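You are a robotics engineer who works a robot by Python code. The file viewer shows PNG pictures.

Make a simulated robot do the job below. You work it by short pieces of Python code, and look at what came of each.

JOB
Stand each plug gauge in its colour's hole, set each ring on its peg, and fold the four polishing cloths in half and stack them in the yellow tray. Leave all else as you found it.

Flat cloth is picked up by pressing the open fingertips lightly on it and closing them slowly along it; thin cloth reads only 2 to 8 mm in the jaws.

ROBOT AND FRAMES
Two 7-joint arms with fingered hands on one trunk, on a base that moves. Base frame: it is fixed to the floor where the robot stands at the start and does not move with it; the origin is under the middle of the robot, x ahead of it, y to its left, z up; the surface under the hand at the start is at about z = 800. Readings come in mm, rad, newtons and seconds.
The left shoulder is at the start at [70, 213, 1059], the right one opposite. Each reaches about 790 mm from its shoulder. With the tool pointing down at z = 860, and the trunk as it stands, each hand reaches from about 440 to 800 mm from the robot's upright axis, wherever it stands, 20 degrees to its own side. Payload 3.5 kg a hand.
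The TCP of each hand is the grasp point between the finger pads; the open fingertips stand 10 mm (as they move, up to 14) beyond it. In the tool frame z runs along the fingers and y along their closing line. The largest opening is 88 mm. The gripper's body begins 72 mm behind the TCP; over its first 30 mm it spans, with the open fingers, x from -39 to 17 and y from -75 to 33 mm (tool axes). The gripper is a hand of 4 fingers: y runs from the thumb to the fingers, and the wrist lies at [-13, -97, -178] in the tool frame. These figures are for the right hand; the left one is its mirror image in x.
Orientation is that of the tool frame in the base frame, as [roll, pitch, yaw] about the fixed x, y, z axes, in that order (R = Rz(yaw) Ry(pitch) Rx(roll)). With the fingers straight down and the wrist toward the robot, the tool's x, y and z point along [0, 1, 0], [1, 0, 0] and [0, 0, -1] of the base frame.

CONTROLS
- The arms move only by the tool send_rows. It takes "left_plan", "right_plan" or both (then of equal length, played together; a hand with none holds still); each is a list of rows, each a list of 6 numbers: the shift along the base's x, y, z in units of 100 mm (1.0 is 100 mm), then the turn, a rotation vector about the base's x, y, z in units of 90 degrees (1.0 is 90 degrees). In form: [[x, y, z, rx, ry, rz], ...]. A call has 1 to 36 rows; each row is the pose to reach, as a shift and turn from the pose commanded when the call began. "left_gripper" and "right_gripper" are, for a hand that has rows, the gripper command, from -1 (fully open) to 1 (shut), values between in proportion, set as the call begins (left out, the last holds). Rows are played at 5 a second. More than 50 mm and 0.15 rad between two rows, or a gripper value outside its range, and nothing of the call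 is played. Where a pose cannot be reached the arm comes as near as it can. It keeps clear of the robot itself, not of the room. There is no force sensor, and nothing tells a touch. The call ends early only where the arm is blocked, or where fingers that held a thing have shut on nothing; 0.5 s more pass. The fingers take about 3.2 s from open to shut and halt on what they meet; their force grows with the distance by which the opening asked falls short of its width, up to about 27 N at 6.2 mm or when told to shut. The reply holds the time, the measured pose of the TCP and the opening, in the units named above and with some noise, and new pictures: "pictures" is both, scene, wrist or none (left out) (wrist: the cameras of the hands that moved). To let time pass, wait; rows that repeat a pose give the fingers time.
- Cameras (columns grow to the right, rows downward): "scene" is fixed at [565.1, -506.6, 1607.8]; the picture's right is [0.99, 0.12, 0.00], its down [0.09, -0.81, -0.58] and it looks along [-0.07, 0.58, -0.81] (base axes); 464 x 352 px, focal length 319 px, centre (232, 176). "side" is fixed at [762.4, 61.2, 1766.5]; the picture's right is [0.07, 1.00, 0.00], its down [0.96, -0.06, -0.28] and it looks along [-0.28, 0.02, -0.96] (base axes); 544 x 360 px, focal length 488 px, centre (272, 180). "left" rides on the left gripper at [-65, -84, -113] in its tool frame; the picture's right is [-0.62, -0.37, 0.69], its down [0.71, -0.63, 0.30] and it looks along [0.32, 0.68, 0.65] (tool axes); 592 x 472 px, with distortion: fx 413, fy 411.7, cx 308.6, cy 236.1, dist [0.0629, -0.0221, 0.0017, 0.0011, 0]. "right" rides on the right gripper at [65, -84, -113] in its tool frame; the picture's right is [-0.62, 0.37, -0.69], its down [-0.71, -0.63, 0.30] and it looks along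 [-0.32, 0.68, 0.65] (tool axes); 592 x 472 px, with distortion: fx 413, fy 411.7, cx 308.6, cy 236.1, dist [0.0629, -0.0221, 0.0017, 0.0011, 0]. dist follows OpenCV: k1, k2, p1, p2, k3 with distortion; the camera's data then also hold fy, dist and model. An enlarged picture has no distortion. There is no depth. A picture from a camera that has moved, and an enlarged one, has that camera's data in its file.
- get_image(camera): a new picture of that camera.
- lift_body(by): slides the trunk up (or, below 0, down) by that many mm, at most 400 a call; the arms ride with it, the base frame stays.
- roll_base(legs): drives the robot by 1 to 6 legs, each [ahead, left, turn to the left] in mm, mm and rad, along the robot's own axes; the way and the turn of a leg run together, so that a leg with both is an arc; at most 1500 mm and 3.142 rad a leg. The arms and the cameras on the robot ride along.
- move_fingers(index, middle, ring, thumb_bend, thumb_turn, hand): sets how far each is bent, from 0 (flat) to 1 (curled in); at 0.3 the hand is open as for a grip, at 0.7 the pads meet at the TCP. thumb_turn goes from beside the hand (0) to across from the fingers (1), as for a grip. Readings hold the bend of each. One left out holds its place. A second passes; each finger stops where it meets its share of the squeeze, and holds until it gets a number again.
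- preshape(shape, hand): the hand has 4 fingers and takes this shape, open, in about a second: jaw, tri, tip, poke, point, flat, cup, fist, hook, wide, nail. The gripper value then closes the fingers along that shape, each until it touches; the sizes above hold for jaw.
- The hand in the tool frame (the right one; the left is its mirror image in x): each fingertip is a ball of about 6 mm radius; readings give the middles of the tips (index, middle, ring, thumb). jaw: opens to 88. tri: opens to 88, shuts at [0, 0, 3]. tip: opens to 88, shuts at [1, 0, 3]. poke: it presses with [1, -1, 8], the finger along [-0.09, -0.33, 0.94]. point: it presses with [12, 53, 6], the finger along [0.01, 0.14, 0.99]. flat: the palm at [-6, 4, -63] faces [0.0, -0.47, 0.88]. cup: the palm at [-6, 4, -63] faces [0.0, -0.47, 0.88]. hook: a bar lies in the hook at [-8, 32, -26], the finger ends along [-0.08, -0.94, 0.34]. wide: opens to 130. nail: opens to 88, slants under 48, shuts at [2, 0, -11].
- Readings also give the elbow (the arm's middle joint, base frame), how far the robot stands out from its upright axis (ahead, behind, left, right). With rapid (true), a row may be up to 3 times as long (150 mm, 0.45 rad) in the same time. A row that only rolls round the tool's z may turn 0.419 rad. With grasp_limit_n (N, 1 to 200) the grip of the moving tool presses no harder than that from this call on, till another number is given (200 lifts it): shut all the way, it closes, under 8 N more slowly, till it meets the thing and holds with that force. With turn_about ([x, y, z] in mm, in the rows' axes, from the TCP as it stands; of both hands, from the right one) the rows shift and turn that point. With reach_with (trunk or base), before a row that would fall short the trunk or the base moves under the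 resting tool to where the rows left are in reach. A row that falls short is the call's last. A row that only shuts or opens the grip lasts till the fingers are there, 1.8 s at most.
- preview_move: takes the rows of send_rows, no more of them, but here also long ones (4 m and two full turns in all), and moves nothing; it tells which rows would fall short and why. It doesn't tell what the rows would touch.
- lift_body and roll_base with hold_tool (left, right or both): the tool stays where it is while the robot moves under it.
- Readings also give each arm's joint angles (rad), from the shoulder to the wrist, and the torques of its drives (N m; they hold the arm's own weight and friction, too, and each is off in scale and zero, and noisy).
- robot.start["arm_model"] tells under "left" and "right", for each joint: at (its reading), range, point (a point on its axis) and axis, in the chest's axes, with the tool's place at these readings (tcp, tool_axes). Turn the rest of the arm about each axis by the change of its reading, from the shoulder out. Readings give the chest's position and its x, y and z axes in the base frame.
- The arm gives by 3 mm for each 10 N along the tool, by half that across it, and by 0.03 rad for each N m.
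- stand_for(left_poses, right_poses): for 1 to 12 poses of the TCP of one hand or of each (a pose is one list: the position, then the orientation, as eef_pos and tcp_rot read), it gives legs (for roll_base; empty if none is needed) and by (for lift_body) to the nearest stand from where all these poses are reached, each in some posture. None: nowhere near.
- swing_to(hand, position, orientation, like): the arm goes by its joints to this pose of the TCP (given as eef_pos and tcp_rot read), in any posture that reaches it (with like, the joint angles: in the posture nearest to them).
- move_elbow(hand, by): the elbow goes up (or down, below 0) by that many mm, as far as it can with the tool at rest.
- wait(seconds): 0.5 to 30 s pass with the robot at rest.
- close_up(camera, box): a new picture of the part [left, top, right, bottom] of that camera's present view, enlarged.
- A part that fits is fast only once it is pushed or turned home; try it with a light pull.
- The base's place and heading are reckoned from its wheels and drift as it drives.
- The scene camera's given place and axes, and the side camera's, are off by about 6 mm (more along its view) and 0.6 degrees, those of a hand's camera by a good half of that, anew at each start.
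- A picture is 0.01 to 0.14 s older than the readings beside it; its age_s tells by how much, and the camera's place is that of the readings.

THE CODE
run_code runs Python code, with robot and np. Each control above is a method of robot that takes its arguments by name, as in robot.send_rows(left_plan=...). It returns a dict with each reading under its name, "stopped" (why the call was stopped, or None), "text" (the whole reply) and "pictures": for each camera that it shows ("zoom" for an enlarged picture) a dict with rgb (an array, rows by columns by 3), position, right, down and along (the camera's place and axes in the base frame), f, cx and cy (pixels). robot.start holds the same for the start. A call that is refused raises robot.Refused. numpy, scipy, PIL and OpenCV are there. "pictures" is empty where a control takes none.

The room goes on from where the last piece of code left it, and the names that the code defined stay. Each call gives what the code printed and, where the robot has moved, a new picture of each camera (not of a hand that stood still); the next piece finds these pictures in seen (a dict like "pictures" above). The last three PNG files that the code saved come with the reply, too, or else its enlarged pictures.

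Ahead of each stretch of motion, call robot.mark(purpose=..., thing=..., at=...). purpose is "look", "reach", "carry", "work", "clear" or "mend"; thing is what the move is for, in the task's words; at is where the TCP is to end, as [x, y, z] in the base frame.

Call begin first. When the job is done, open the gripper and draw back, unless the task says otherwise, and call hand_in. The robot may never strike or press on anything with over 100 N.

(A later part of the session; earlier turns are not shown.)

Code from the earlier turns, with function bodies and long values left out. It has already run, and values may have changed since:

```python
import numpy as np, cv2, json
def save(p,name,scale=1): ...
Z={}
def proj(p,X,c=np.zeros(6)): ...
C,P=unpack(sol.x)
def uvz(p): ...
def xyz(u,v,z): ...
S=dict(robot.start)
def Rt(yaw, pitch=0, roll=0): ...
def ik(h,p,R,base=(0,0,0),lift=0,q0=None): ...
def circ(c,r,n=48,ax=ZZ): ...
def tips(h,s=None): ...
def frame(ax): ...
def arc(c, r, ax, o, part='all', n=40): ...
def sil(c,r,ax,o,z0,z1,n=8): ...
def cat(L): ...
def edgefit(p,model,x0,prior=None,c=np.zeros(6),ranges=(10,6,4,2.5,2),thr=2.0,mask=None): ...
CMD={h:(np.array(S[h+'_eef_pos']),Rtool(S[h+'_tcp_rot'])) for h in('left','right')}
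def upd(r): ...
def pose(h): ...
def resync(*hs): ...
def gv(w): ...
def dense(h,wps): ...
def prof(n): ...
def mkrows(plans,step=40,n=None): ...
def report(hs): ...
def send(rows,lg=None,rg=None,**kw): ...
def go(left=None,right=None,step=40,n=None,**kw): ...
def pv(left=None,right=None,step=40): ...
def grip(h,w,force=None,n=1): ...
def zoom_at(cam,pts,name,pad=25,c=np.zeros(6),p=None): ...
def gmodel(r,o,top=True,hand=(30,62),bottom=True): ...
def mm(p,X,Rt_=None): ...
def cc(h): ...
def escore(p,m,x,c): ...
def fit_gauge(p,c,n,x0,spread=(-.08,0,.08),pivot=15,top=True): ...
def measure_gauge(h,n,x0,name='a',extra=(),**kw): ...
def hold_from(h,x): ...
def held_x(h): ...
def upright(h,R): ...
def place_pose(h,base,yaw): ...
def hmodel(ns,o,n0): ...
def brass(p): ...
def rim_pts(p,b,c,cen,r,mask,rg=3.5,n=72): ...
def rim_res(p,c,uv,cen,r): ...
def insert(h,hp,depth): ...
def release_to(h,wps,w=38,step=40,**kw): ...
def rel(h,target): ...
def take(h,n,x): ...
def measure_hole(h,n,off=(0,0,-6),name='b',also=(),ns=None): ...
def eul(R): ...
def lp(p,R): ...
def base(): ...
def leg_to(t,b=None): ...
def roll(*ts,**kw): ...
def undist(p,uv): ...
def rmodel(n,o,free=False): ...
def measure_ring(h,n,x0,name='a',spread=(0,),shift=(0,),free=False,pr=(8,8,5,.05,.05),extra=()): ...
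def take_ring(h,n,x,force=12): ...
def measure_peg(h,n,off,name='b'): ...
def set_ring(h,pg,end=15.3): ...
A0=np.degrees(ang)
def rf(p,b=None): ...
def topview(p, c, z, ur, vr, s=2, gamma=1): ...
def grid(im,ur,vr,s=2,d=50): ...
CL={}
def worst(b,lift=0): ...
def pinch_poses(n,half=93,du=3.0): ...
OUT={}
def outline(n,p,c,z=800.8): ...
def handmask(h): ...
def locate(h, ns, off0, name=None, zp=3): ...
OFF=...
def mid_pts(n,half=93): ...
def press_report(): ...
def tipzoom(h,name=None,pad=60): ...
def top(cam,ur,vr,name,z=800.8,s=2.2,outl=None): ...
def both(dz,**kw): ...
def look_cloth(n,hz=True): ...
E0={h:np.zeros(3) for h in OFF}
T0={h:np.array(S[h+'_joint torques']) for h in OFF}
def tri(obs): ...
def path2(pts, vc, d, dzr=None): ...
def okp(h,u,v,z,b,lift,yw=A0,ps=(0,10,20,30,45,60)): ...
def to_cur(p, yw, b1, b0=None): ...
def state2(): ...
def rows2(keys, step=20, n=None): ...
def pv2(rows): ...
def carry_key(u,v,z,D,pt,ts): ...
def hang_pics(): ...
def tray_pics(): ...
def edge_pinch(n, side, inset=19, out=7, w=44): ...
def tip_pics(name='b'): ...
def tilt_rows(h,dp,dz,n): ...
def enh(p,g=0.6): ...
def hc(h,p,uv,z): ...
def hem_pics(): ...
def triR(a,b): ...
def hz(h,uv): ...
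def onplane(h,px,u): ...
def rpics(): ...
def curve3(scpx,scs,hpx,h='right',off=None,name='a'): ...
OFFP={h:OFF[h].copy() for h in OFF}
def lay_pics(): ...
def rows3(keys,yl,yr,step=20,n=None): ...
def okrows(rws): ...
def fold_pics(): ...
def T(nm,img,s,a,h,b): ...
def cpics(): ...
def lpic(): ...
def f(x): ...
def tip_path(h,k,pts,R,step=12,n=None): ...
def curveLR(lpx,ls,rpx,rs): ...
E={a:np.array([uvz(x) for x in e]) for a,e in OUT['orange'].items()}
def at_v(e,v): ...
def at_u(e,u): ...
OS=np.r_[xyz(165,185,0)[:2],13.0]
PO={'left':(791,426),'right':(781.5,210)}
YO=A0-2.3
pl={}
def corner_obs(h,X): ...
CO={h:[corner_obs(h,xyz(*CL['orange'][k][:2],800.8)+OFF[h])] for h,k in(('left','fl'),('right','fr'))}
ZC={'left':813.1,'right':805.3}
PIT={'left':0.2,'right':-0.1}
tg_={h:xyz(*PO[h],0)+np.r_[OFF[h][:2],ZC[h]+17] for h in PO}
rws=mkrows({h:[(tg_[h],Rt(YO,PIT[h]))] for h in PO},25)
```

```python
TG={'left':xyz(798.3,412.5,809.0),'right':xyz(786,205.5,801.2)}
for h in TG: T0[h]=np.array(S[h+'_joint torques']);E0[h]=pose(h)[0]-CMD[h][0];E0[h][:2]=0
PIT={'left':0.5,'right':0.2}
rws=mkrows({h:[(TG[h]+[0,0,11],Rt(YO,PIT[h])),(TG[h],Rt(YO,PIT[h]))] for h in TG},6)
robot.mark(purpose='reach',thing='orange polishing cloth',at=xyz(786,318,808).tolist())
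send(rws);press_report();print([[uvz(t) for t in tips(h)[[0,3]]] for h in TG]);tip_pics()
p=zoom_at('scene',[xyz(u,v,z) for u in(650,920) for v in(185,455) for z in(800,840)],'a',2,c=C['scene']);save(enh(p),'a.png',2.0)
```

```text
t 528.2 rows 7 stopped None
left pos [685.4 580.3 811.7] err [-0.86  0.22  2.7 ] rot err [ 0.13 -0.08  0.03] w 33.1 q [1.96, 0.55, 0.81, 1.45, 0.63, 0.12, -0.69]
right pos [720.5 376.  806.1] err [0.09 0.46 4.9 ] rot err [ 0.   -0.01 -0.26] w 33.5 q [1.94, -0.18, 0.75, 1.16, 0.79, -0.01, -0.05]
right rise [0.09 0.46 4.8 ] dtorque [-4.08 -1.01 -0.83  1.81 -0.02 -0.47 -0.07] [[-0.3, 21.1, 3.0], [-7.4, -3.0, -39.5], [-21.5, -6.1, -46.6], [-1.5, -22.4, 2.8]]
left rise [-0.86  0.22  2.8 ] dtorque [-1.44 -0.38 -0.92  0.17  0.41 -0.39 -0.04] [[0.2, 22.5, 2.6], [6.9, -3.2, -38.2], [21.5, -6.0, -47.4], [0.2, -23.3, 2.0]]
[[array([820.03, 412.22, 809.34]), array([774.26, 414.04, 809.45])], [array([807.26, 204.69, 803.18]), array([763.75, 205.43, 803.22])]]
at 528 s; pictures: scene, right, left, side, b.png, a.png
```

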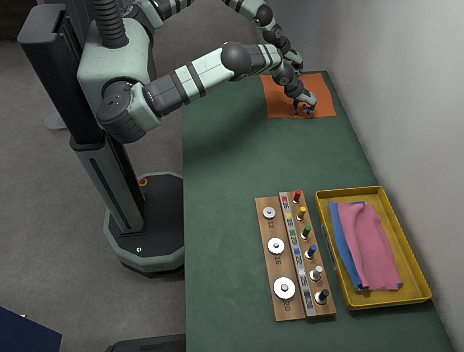

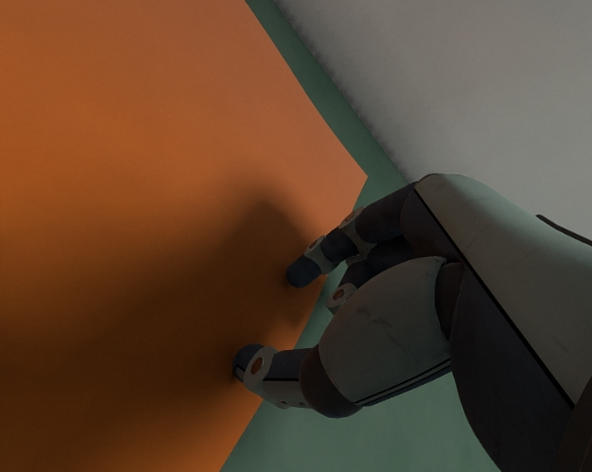

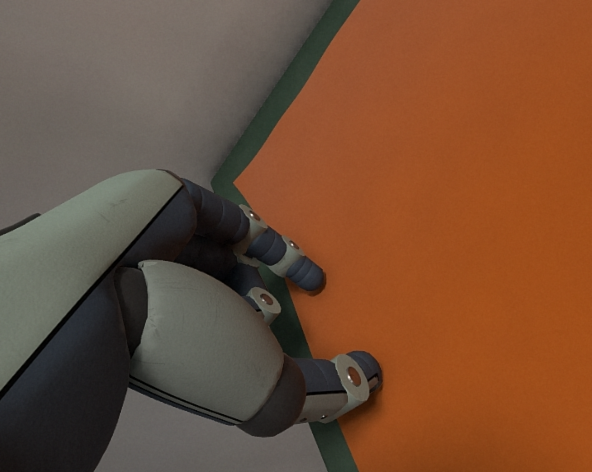

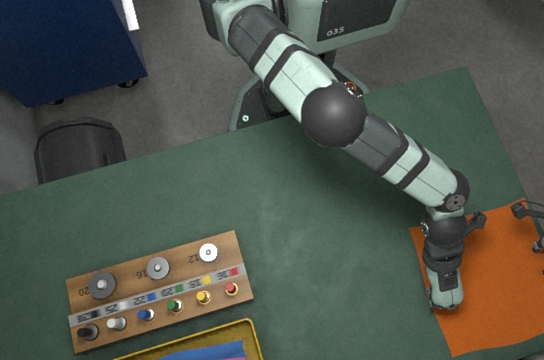

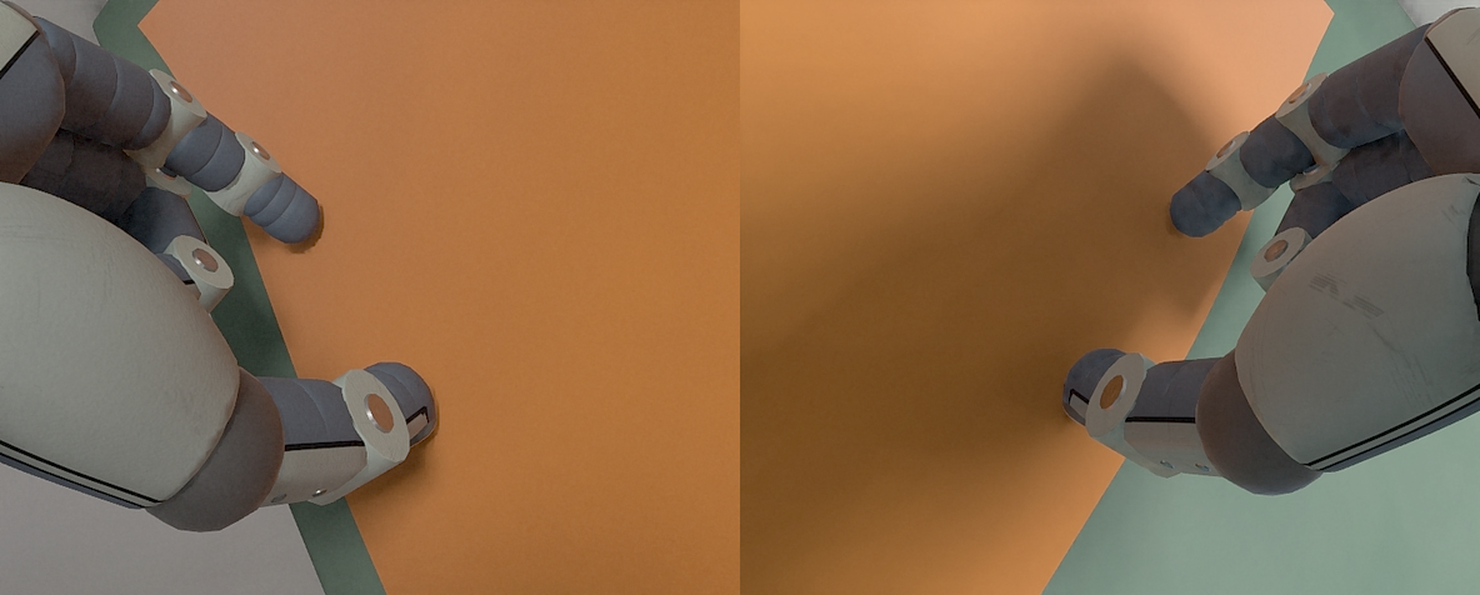

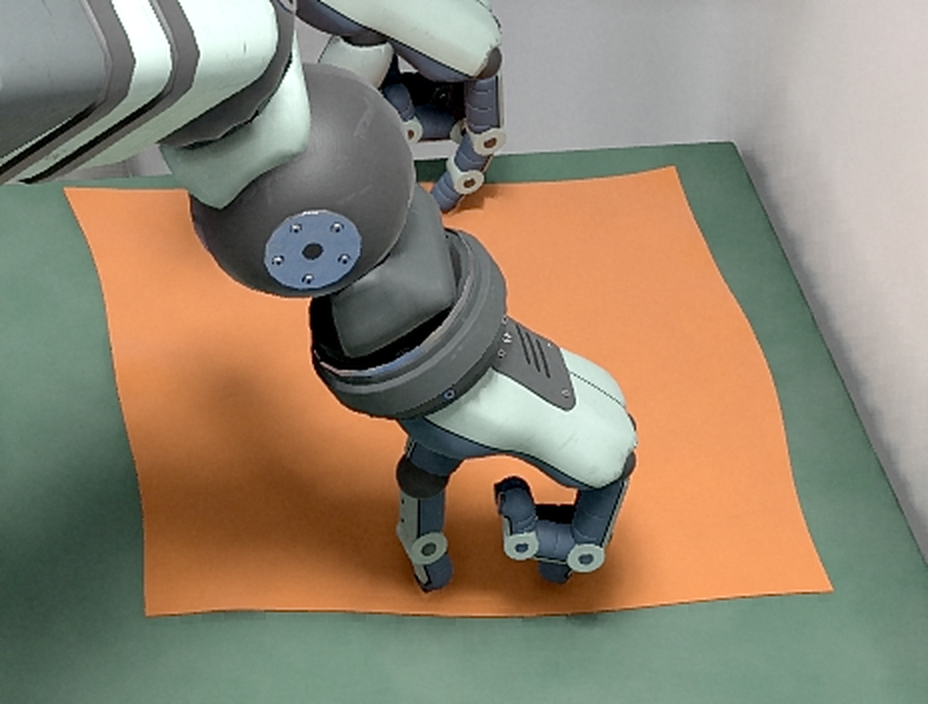

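```python
print(state2(), {h:(uvz(CMD[h][0]),uvz(pose(h)[0])) for h in OFF})
robot.mark(purpose="reach",thing="orange polishing cloth",at=list(map(float,pose('right')[0])))
r=np.array([[0,0,0,0,0,0]]*6,float);rr=r.copy();rr[:,2]=0.01
send({'left':r,'right':rr},lg=0,rg=0)
print({h:S[h+'_fingertips'] for h in OFF})
tip_pics()
```

```text
[789.16 317.01 804.8  217.74  -2.85] {'right': (array([786. , 205.5, 801.2]), array([786.19, 205.93, 806.1 ])), 'left': (array([798.3, 412.5, 809. ]), array([797.51, 412.91, 811.7 ]))}
t 529.8 rows 6 stopped None
left pos [685.1 579.8 812.3] err [-1.16 -0.28  3.3 ] rot err [0.1  0.08 0.03] w 4.9 q [1.96, 0.55, 0.81, 1.44, 0.63, 0.11, -0.69]
right pos [720.4 376.3 806.2] err [-0.01  0.76  4.  ] rot err [ 0.02 -0.12 -0.14] w 7.5 q [1.94, -0.19, 0.75, 1.16, 0.79, -0.0, -0.05]
{'right': [[0.3, 3.1, 2.6], [-7.4, -3.0, -39.5], [-21.5, -6.1, -46.6], [0.4, -19.2, 1.7]], 'left': [[-2.1, 1.4, 2.8], [6.9, -3.2, -38.2], [21.5, -6.0, -47.4], [-0.4, -21.1, 2.9]]}
at 530 s; pictures: scene, right, left, side, b.png
```

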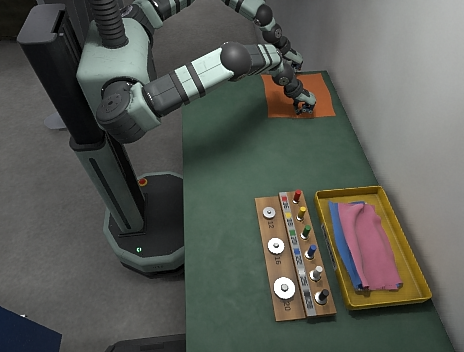

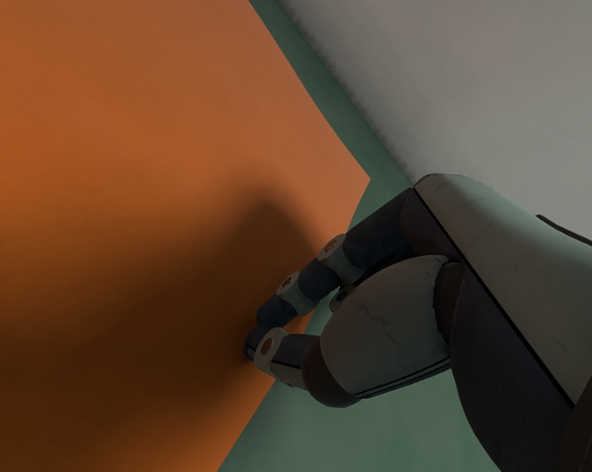

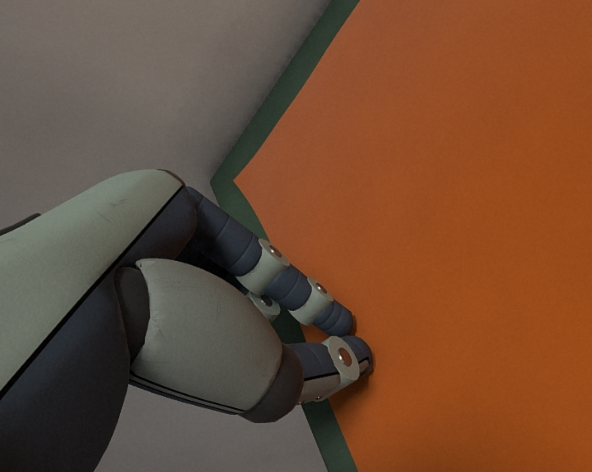

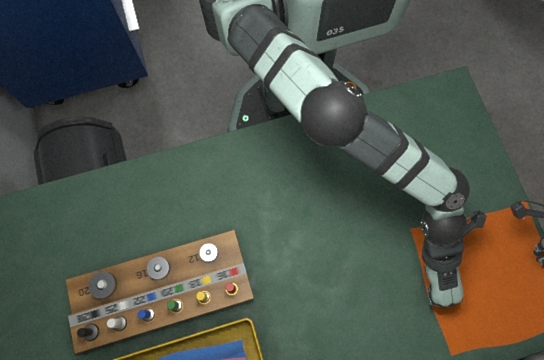

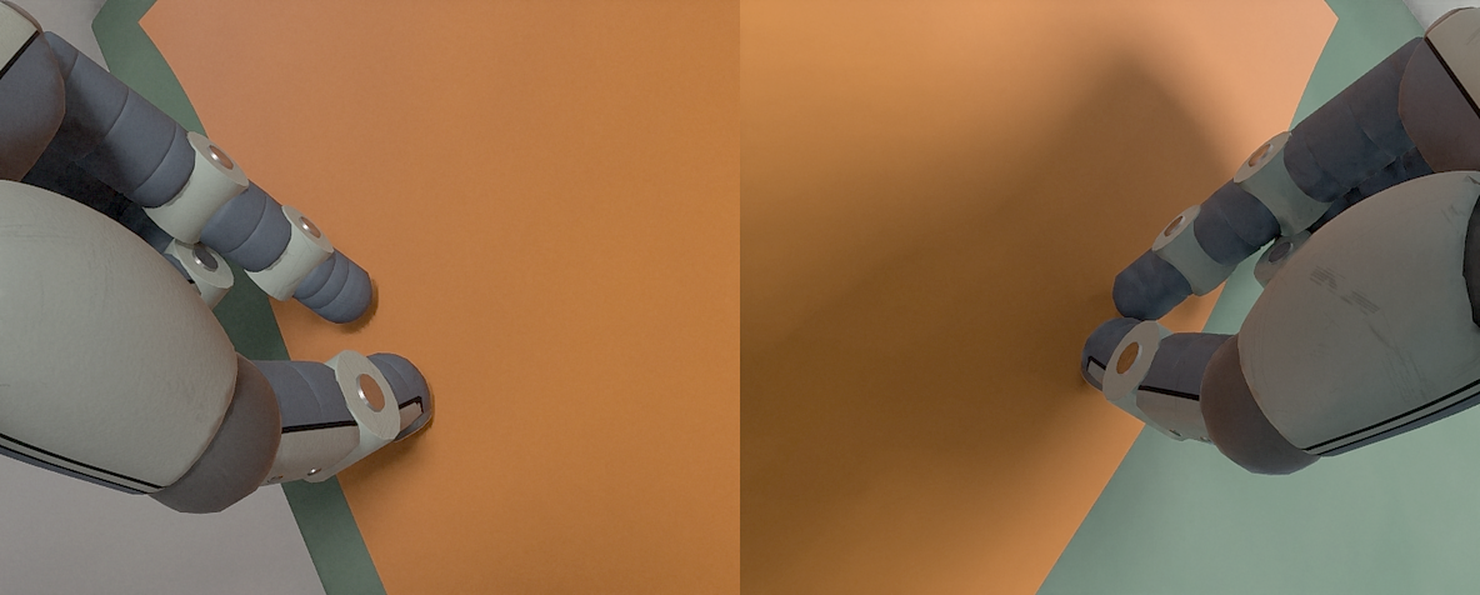

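```python
r=np.array([[0,0,z/100,0,0,0] for z in (0.8,1.5,2,2,2,2)],float);rr=r*1.3
send({'left':r,'right':rr})
print({h:S[h+'_fingertips'] for h in OFF})
tip_pics()
```

```text
t 531.7 rows 6 stopped stopped in row 5 (right hand): the held thing left the tool; the commanded pose is now the measured one
left pos [685.4 580.5 811.7] err [-0.86  0.42  0.7 ] rot err [0.11 0.03 0.03] w 0.0 q [1.96, 0.55, 0.81, 1.45, 0.63, 0.12, -0.69]
right pos [719.6 375.8 806.8] err [-0.81  0.26  2.  ] rot err [-0.14  0.15 -0.2 ] w 0.0 q [1.94, -0.18, 0.75, 1.17, 0.79, -0.01, -0.05]
{'right': [[2.0, -1.5, 2.0], [-7.4, -3.0, -39.5], [-21.5, -6.1, -46.6], [0.2, -11.9, 2.8]], 'left': [[-4.9, -3.6, 1.2], [6.0, -2.3, -47.8], [20.6, -4.1, -54.8], [1.8, -7.7, 1.5]]}
at 532 s; pictures: scene, right, side, b.png
```

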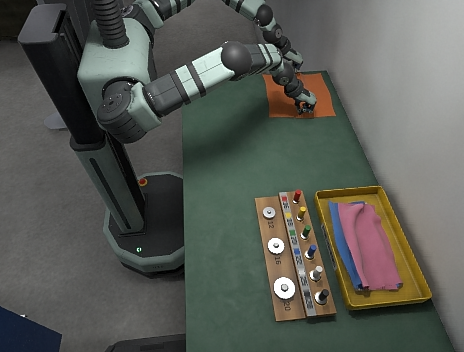

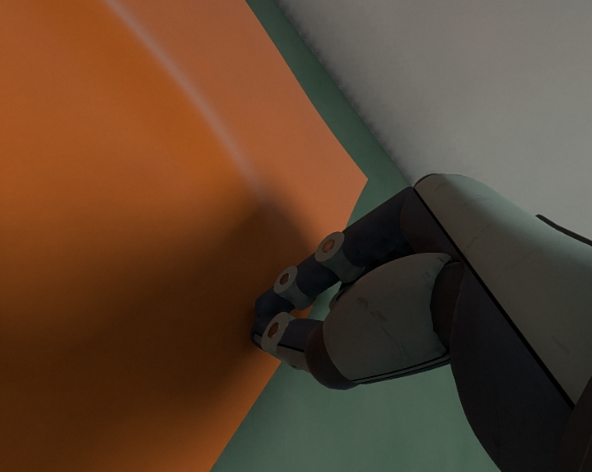

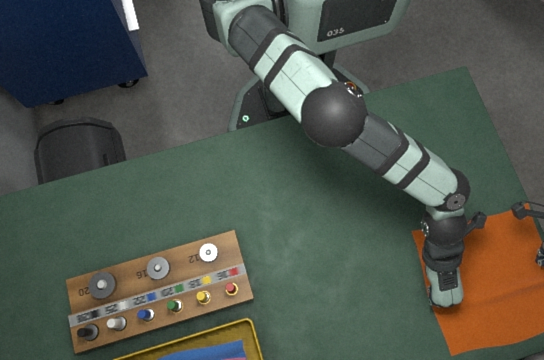

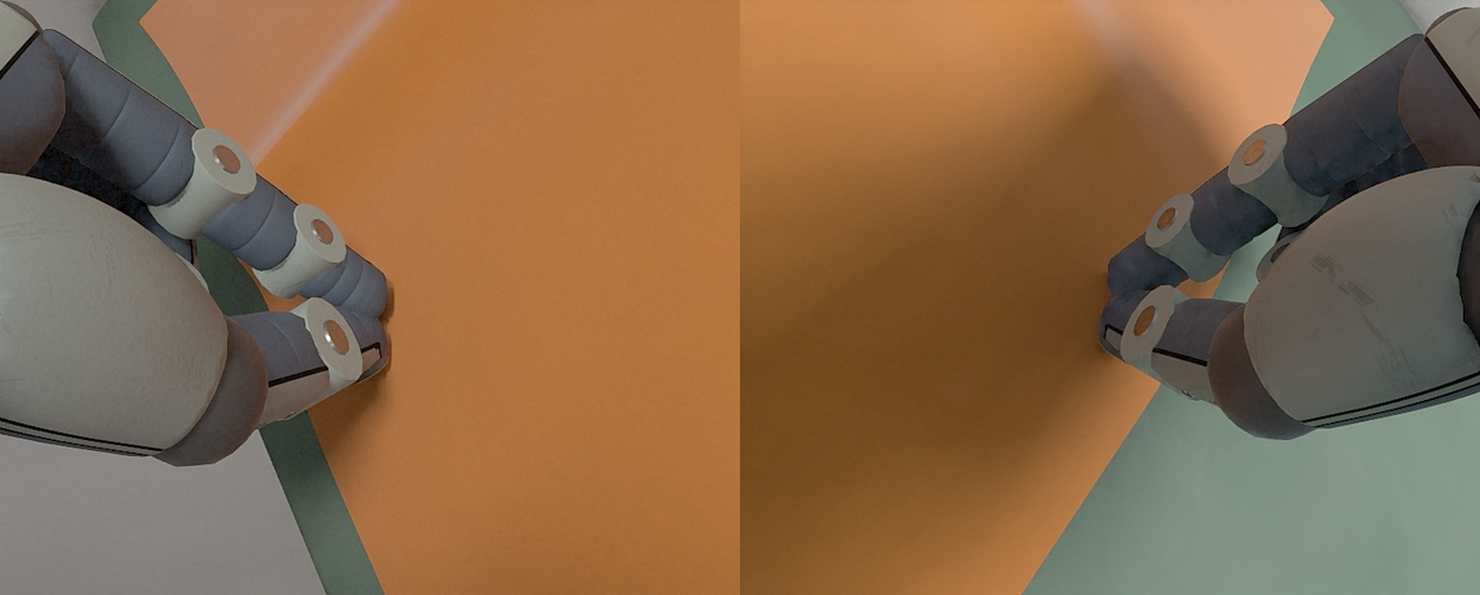

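```python
resync()
ims=[]
for h in('left','right'):
    p=robot.close_up(camera=h,box=[0,0,592,472])['pictures']['zoom'];Z[h]=p;ims.append(enh(p));print(p['rgb'].shape)
save(np.hstack(ims),'b.png',1.25)
p=zoom_at('scene',[xyz(u,v,800) for u in(660,930) for v in(170,450)],'a',4,c=C['scene']);save(enh(p),'a.png',1.8)
p=zoom_at('side',[xyz(u,v,800) for u in(660,930) for v in(170,450)],'c',4,c=C['side']);save(enh(p),'c.png',1.5)
print({h:uvz(pose(h)[0]) for h in OFF}, OFF)
```

```text
(476, 592, 3)
(476, 592, 3)
{'right': array([785.27, 205.93, 806.8 ]), 'left': array([797.56, 413.1 , 811.7 ])} {'right': array([ 2.81, -2.2 , -4.16]), 'left': array([  6.58, -12.08,   4.77])}
at 532 s; pictures: b.png, a.png, c.png
```

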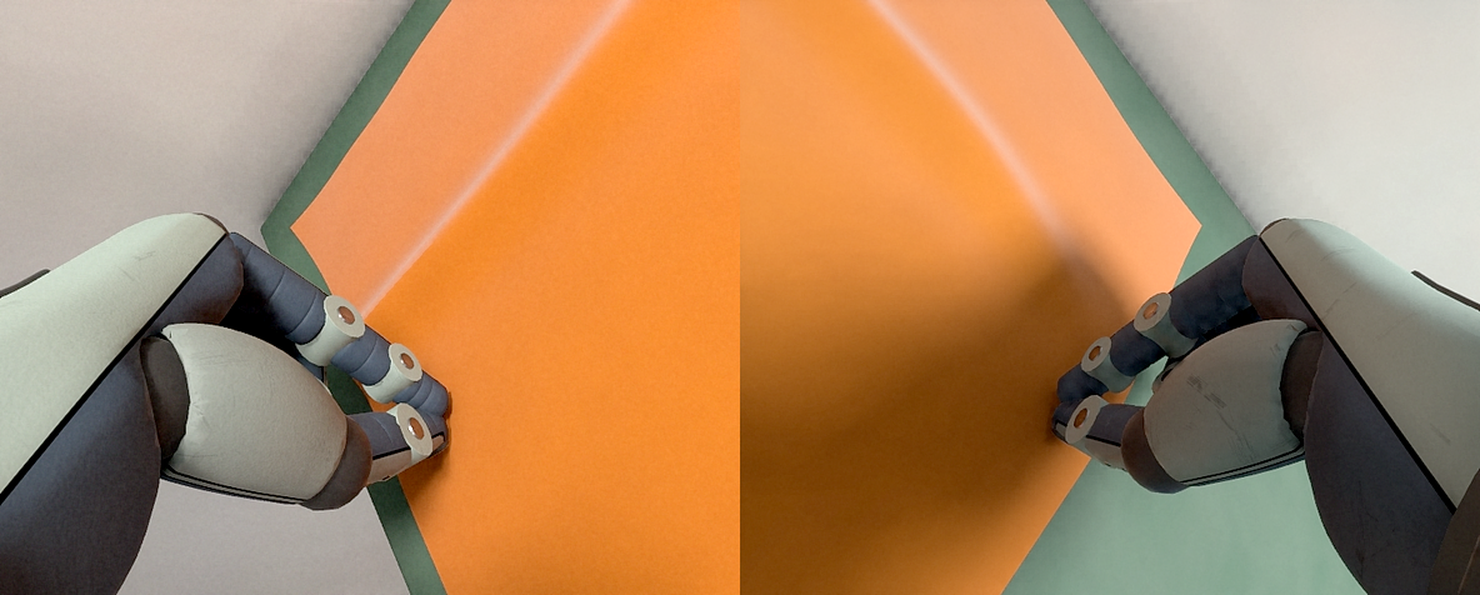

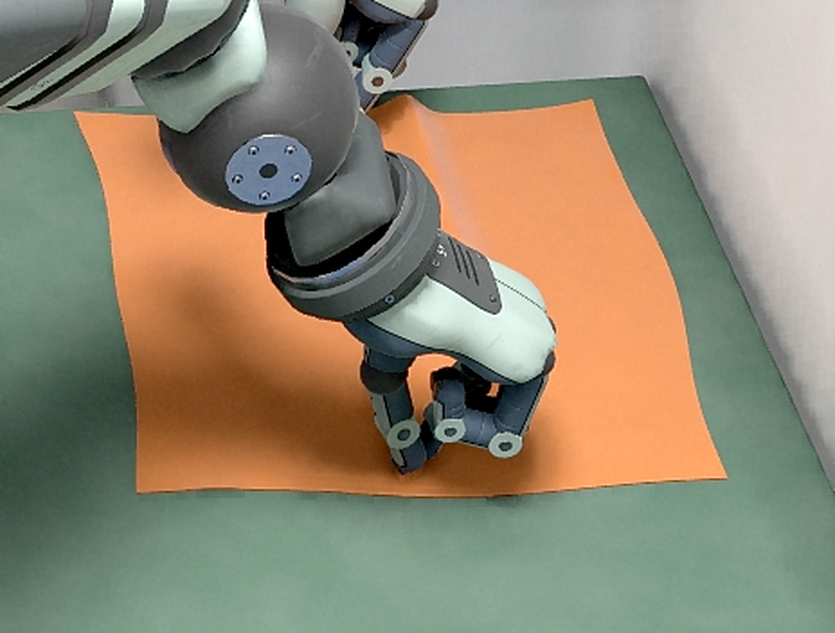

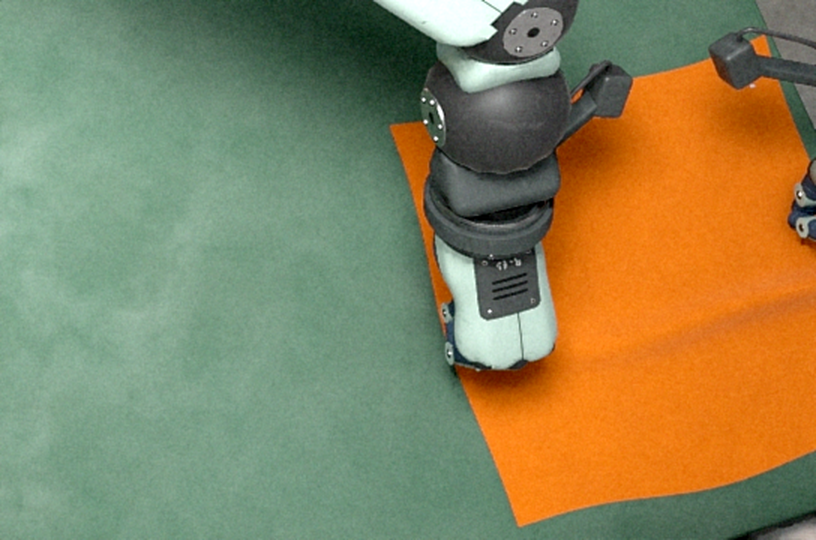

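```python
top('scene',(640,950),(160,470),'a',s=3)
top('side',(640,950),(160,470),'b',s=3)
print(OUT.keys())
for k,e in OUT['orange'].items(): print(k,np.round([uvz(X)[:2] for X in e][::max(1,len(e)//6)],1).tolist())
```

```text
dict_keys(['cream', 'blue', 'orange', 'pink'])
nlnr [[664.7, 446.6], [668.5, 410.3], [668.4, 374.1], [666.0, 338.0], [665.0, 301.9], [663.8, 265.8], [659.2, 229.8]]
flfr [[914.8, 434.0], [914.6, 398.0], [916.0, 362.0], [917.9, 325.9], [915.2, 290.0], [909.4, 254.3], [906.0, 218.4]]
nlfl [[671.9, 452.5], [708.1, 447.1], [744.4, 446.3], [780.8, 445.5], [817.1, 442.0], [853.5, 442.6], [889.7, 438.5]]
nrfr [[662.7, 203.4], [699.0, 202.4], [735.1, 198.1], [771.2, 192.3], [807.4, 190.1], [843.7, 191.3], [880.1, 192.6]]
at 532 s; pictures: a.png, b.png
```

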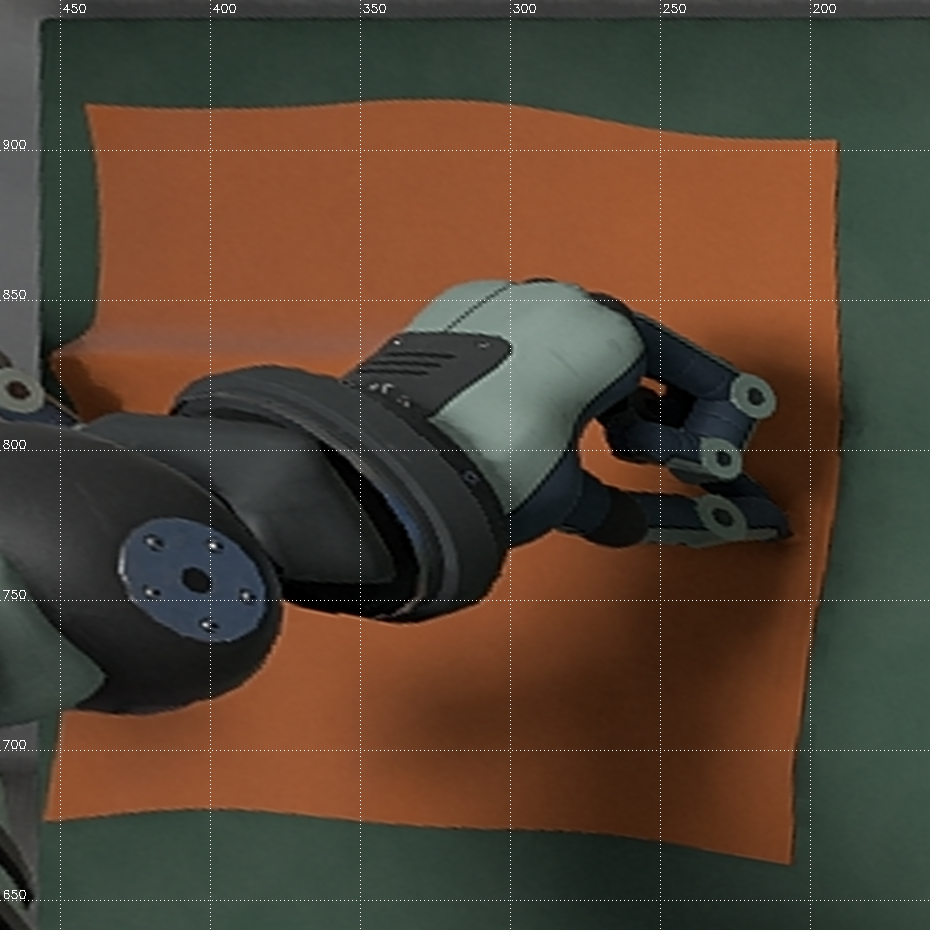

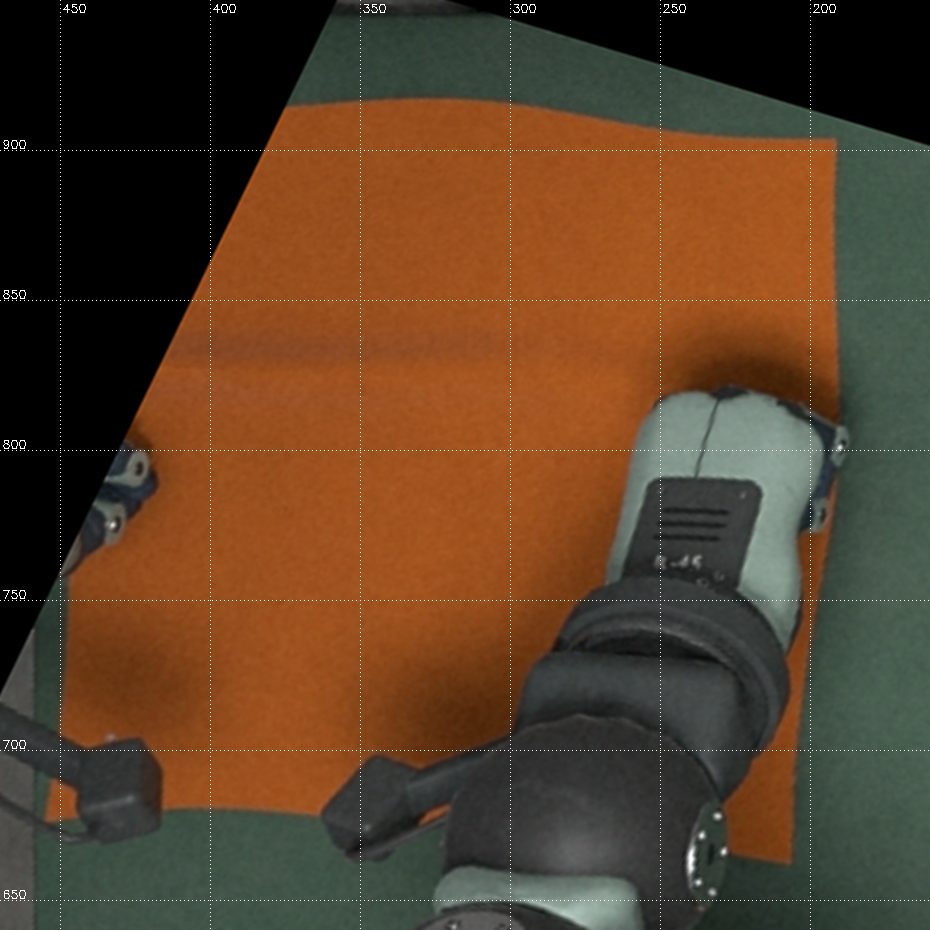

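```python
tg={'left':(800.5,426.5),'right':(785.5,208.5)}
zc={'left':811.0,'right':804.8}   # told z at first touch, approx
RO=Rt(YO,-1.3)
def PO(h,dz):
    p=xyz(*tg[h],800)+OFF[h];p[2]=zc[h]+dz;return p
pl={h:[(CMD[h][0]+[0,0,9],CMD[h][1]),(PO(h,16),RO)] for h in OFF}
rws=mkrows(pl,n=5)
rws={h:np.vstack([k,k[-1:],k[-1:]]) for h,k in rws.items()}
for h in rws: rws[h][0,2]=max(rws[h][0,2],0.06);rws[h][1,2]=max(rws[h][1,2],0.09)
print({h:np.round(k[:,:3]*100,1).tolist() for h,k in rws.items()})
if okrows(rws):
    robot.mark(purpose="mend",thing="orange polishing cloth",at=list(map(float,PO('right',0))))
    send(rws,lg=44,rg=44)
    print({h:S[h+'_fingertips'] for h in OFF})
    for h in OFF: print(h,[np.round(uvz(t-OFF[h]),1).tolist() for t in tips(h)[[0,3]]])
    tip_pics()
```

```text
{'right': [[0.0, 0.0, 6.0], [0.0, 0.0, 9.0], [0.6, 0.1, 11.6], [2.0, 0.3, 13.6], [2.5, 0.4, 14.0], [2.5, 0.4, 14.0], [2.5, 0.4, 14.0]], 'left': [[0.0, 0.0, 6.0], [0.0, 0.0, 9.0], [2.2, 0.6, 13.2], [5.4, 1.4, 15.0], [6.5, 1.6, 15.3], [6.5, 1.6, 15.3], [6.5, 1.6, 15.3]]}
in reach
t 533.8 rows 7 stopped None
right pos [722.3 376.8 820.7] err [ 0.23  0.64 -0.1 ] rot err [-0.21  0.19 -0.2 ] w 42.6 q [1.96, -0.19, 0.76, 1.14, 0.81, -0.08, -0.08]
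left pos [692.4 582.5 826.6] err [ 0.54  0.36 -0.4 ] rot err [ 0.02 -0.12  0.03] w 43.6 q [1.98, 0.52, 0.81, 1.39, 0.67, 0.03, -0.69]
{'right': [[-0.7, 27.7, 3.9], [-7.4, -3.0, -39.5], [-21.1, -5.2, -45.4], [0.2, -29.2, 3.1]], 'left': [[0.9, 28.3, 3.0], [6.6, -2.4, -39.9], [20.1, -5.1, -46.4], [-0.1, -29.0, 3.6]]}
right [[813.4, 207.2, 820.2], [756.6, 210.5, 822.5]]
left [[829.3, 426.5, 818.3], [772.1, 427.8, 818.8]]
at 534 s; pictures: scene, right, left, side, b.png
```

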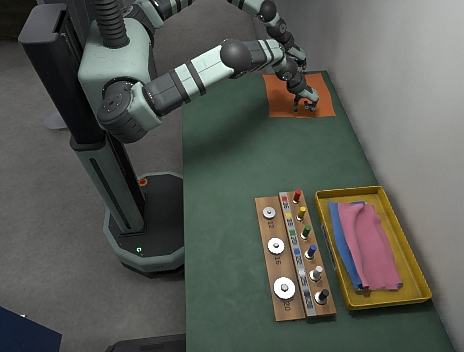

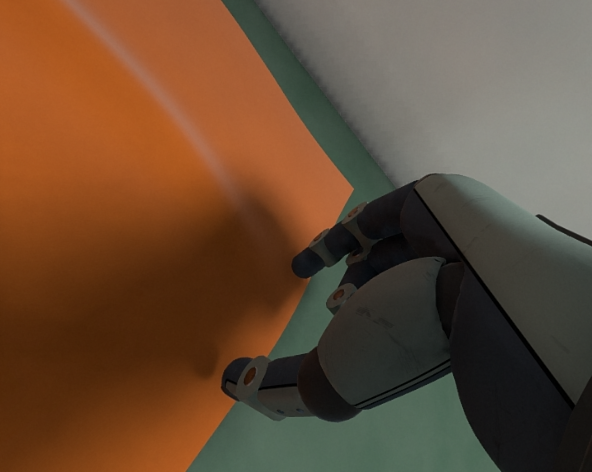

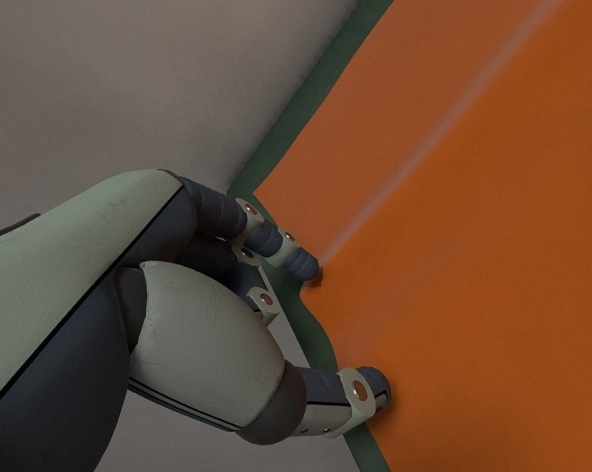

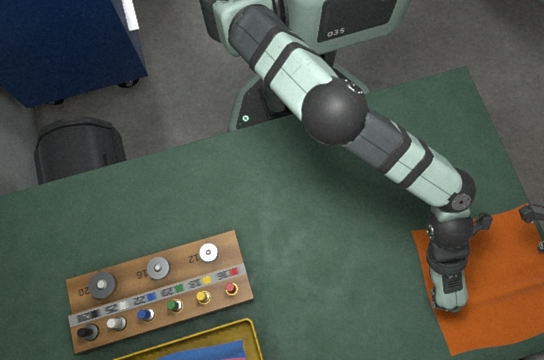

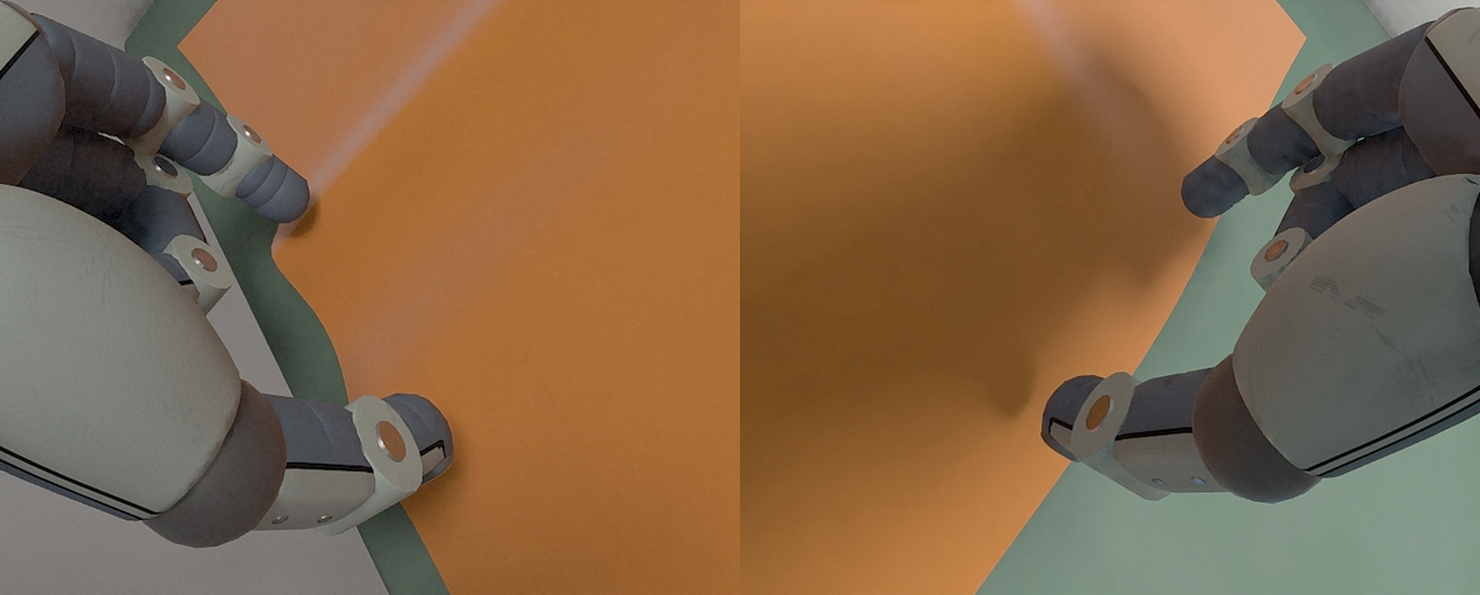

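```python
top('scene',(640,950),(160,470),'a',s=3)
p=zoom_at('scene',[xyz(u,v,800) for u in(660,930) for v in(170,450)],'c',4,c=C['scene']);save(enh(p),'c.png',1.8)
top('side',(640,950),(160,470),'b',s=3)
```

```text
at 534 s; pictures: a.png, c.png, b.png
```

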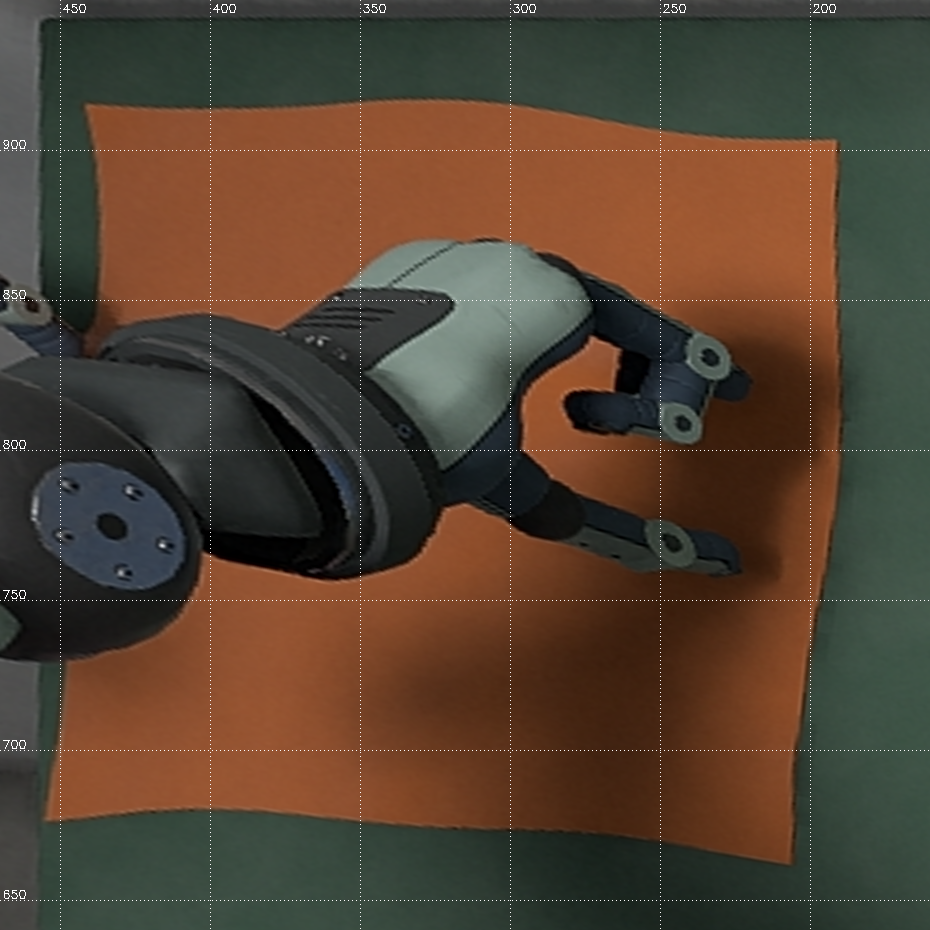

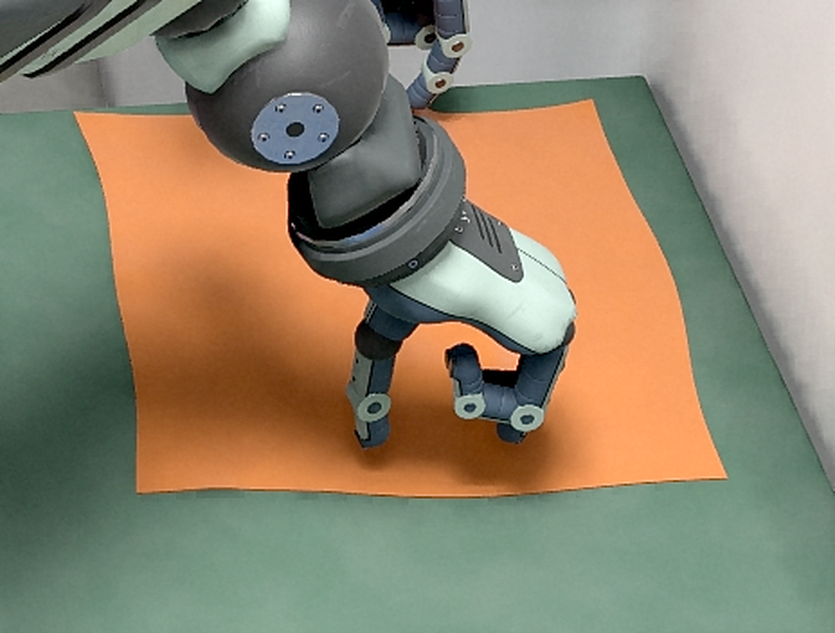

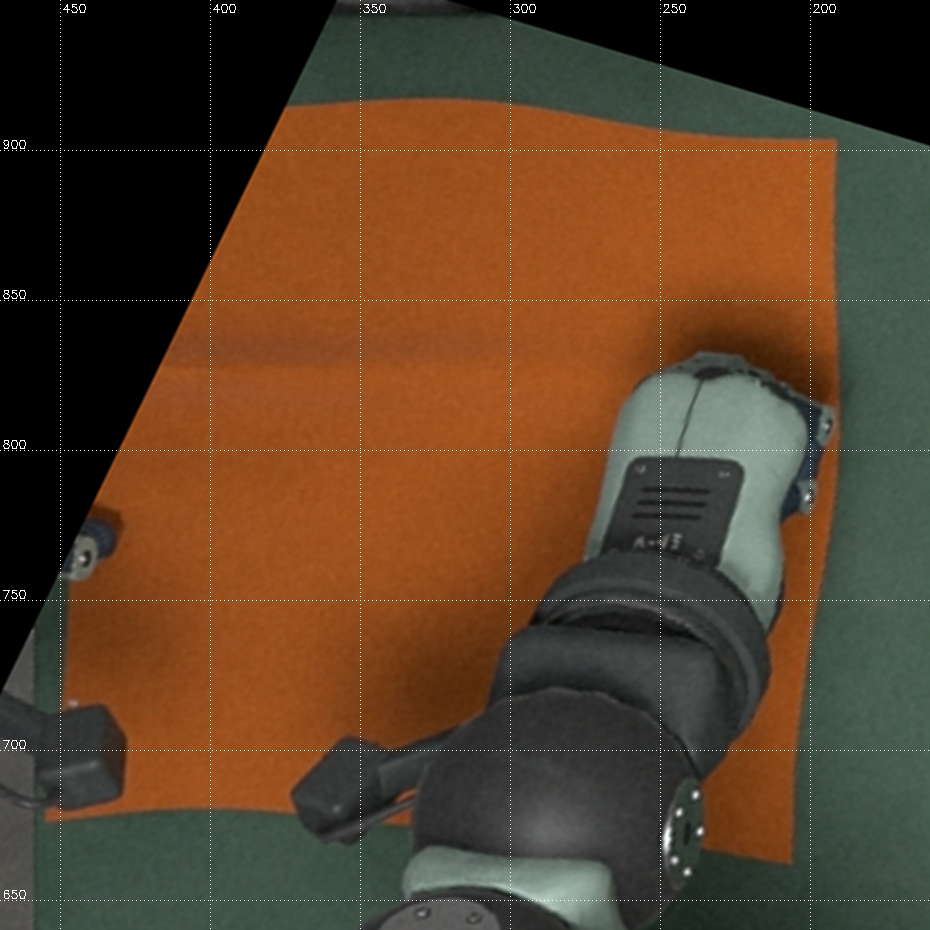

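```python
F0={h:np.array(S[h+'_fingertips']) for h in OFF}
RO2={'left':Rt(YO,-2.0),'right':Rt(YO,-0.9)}
pl={'left':[(PO('left',-1.7),RO2['left'])],'right':[(PO('right',-2.0),RO2['right'])]}
rws=mkrows(pl,n=5)
if okrows(rws):
    send(rws)
    print({h:np.round(np.array(S[h+'_fingertips'])-F0[h],1)[[0,3]].tolist() for h in OFF})
    for h in OFF: print(h,[np.round(uvz(t-OFF[h]),1).tolist() for t in tips(h)[[0,3]]])
    tip_pics()
```

```text
in reach
t 535.1 rows 5 stopped None
left pos [692.7 581.6 812.2] err [ 0.84 -0.54  2.9 ] rot err [-0.06 -0.32  0.03] w 43.6 q [1.95, 0.51, 0.8, 1.36, 0.64, 0.03, -0.7]
right pos [722.7 377.  806.5] err [0.63 0.84 3.7 ] rot err [ 0.39 -0.23 -0.26] w 42.8 q [1.93, -0.19, 0.74, 1.14, 0.78, -0.03, -0.06]
{'right': [[1.4, -1.0, 0.2], [0.0, 0.0, 0.0]], 'left': [[0.0, 0.0, 0.0], [0.0, 0.0, 0.0]]}
right [[813.0, 208.7, 806.3], [757.1, 210.7, 807.9]]
left [[829.4, 425.6, 803.6], [772.1, 426.8, 804.7]]
at 535 s; pictures: scene, right, left, side, b.png
```

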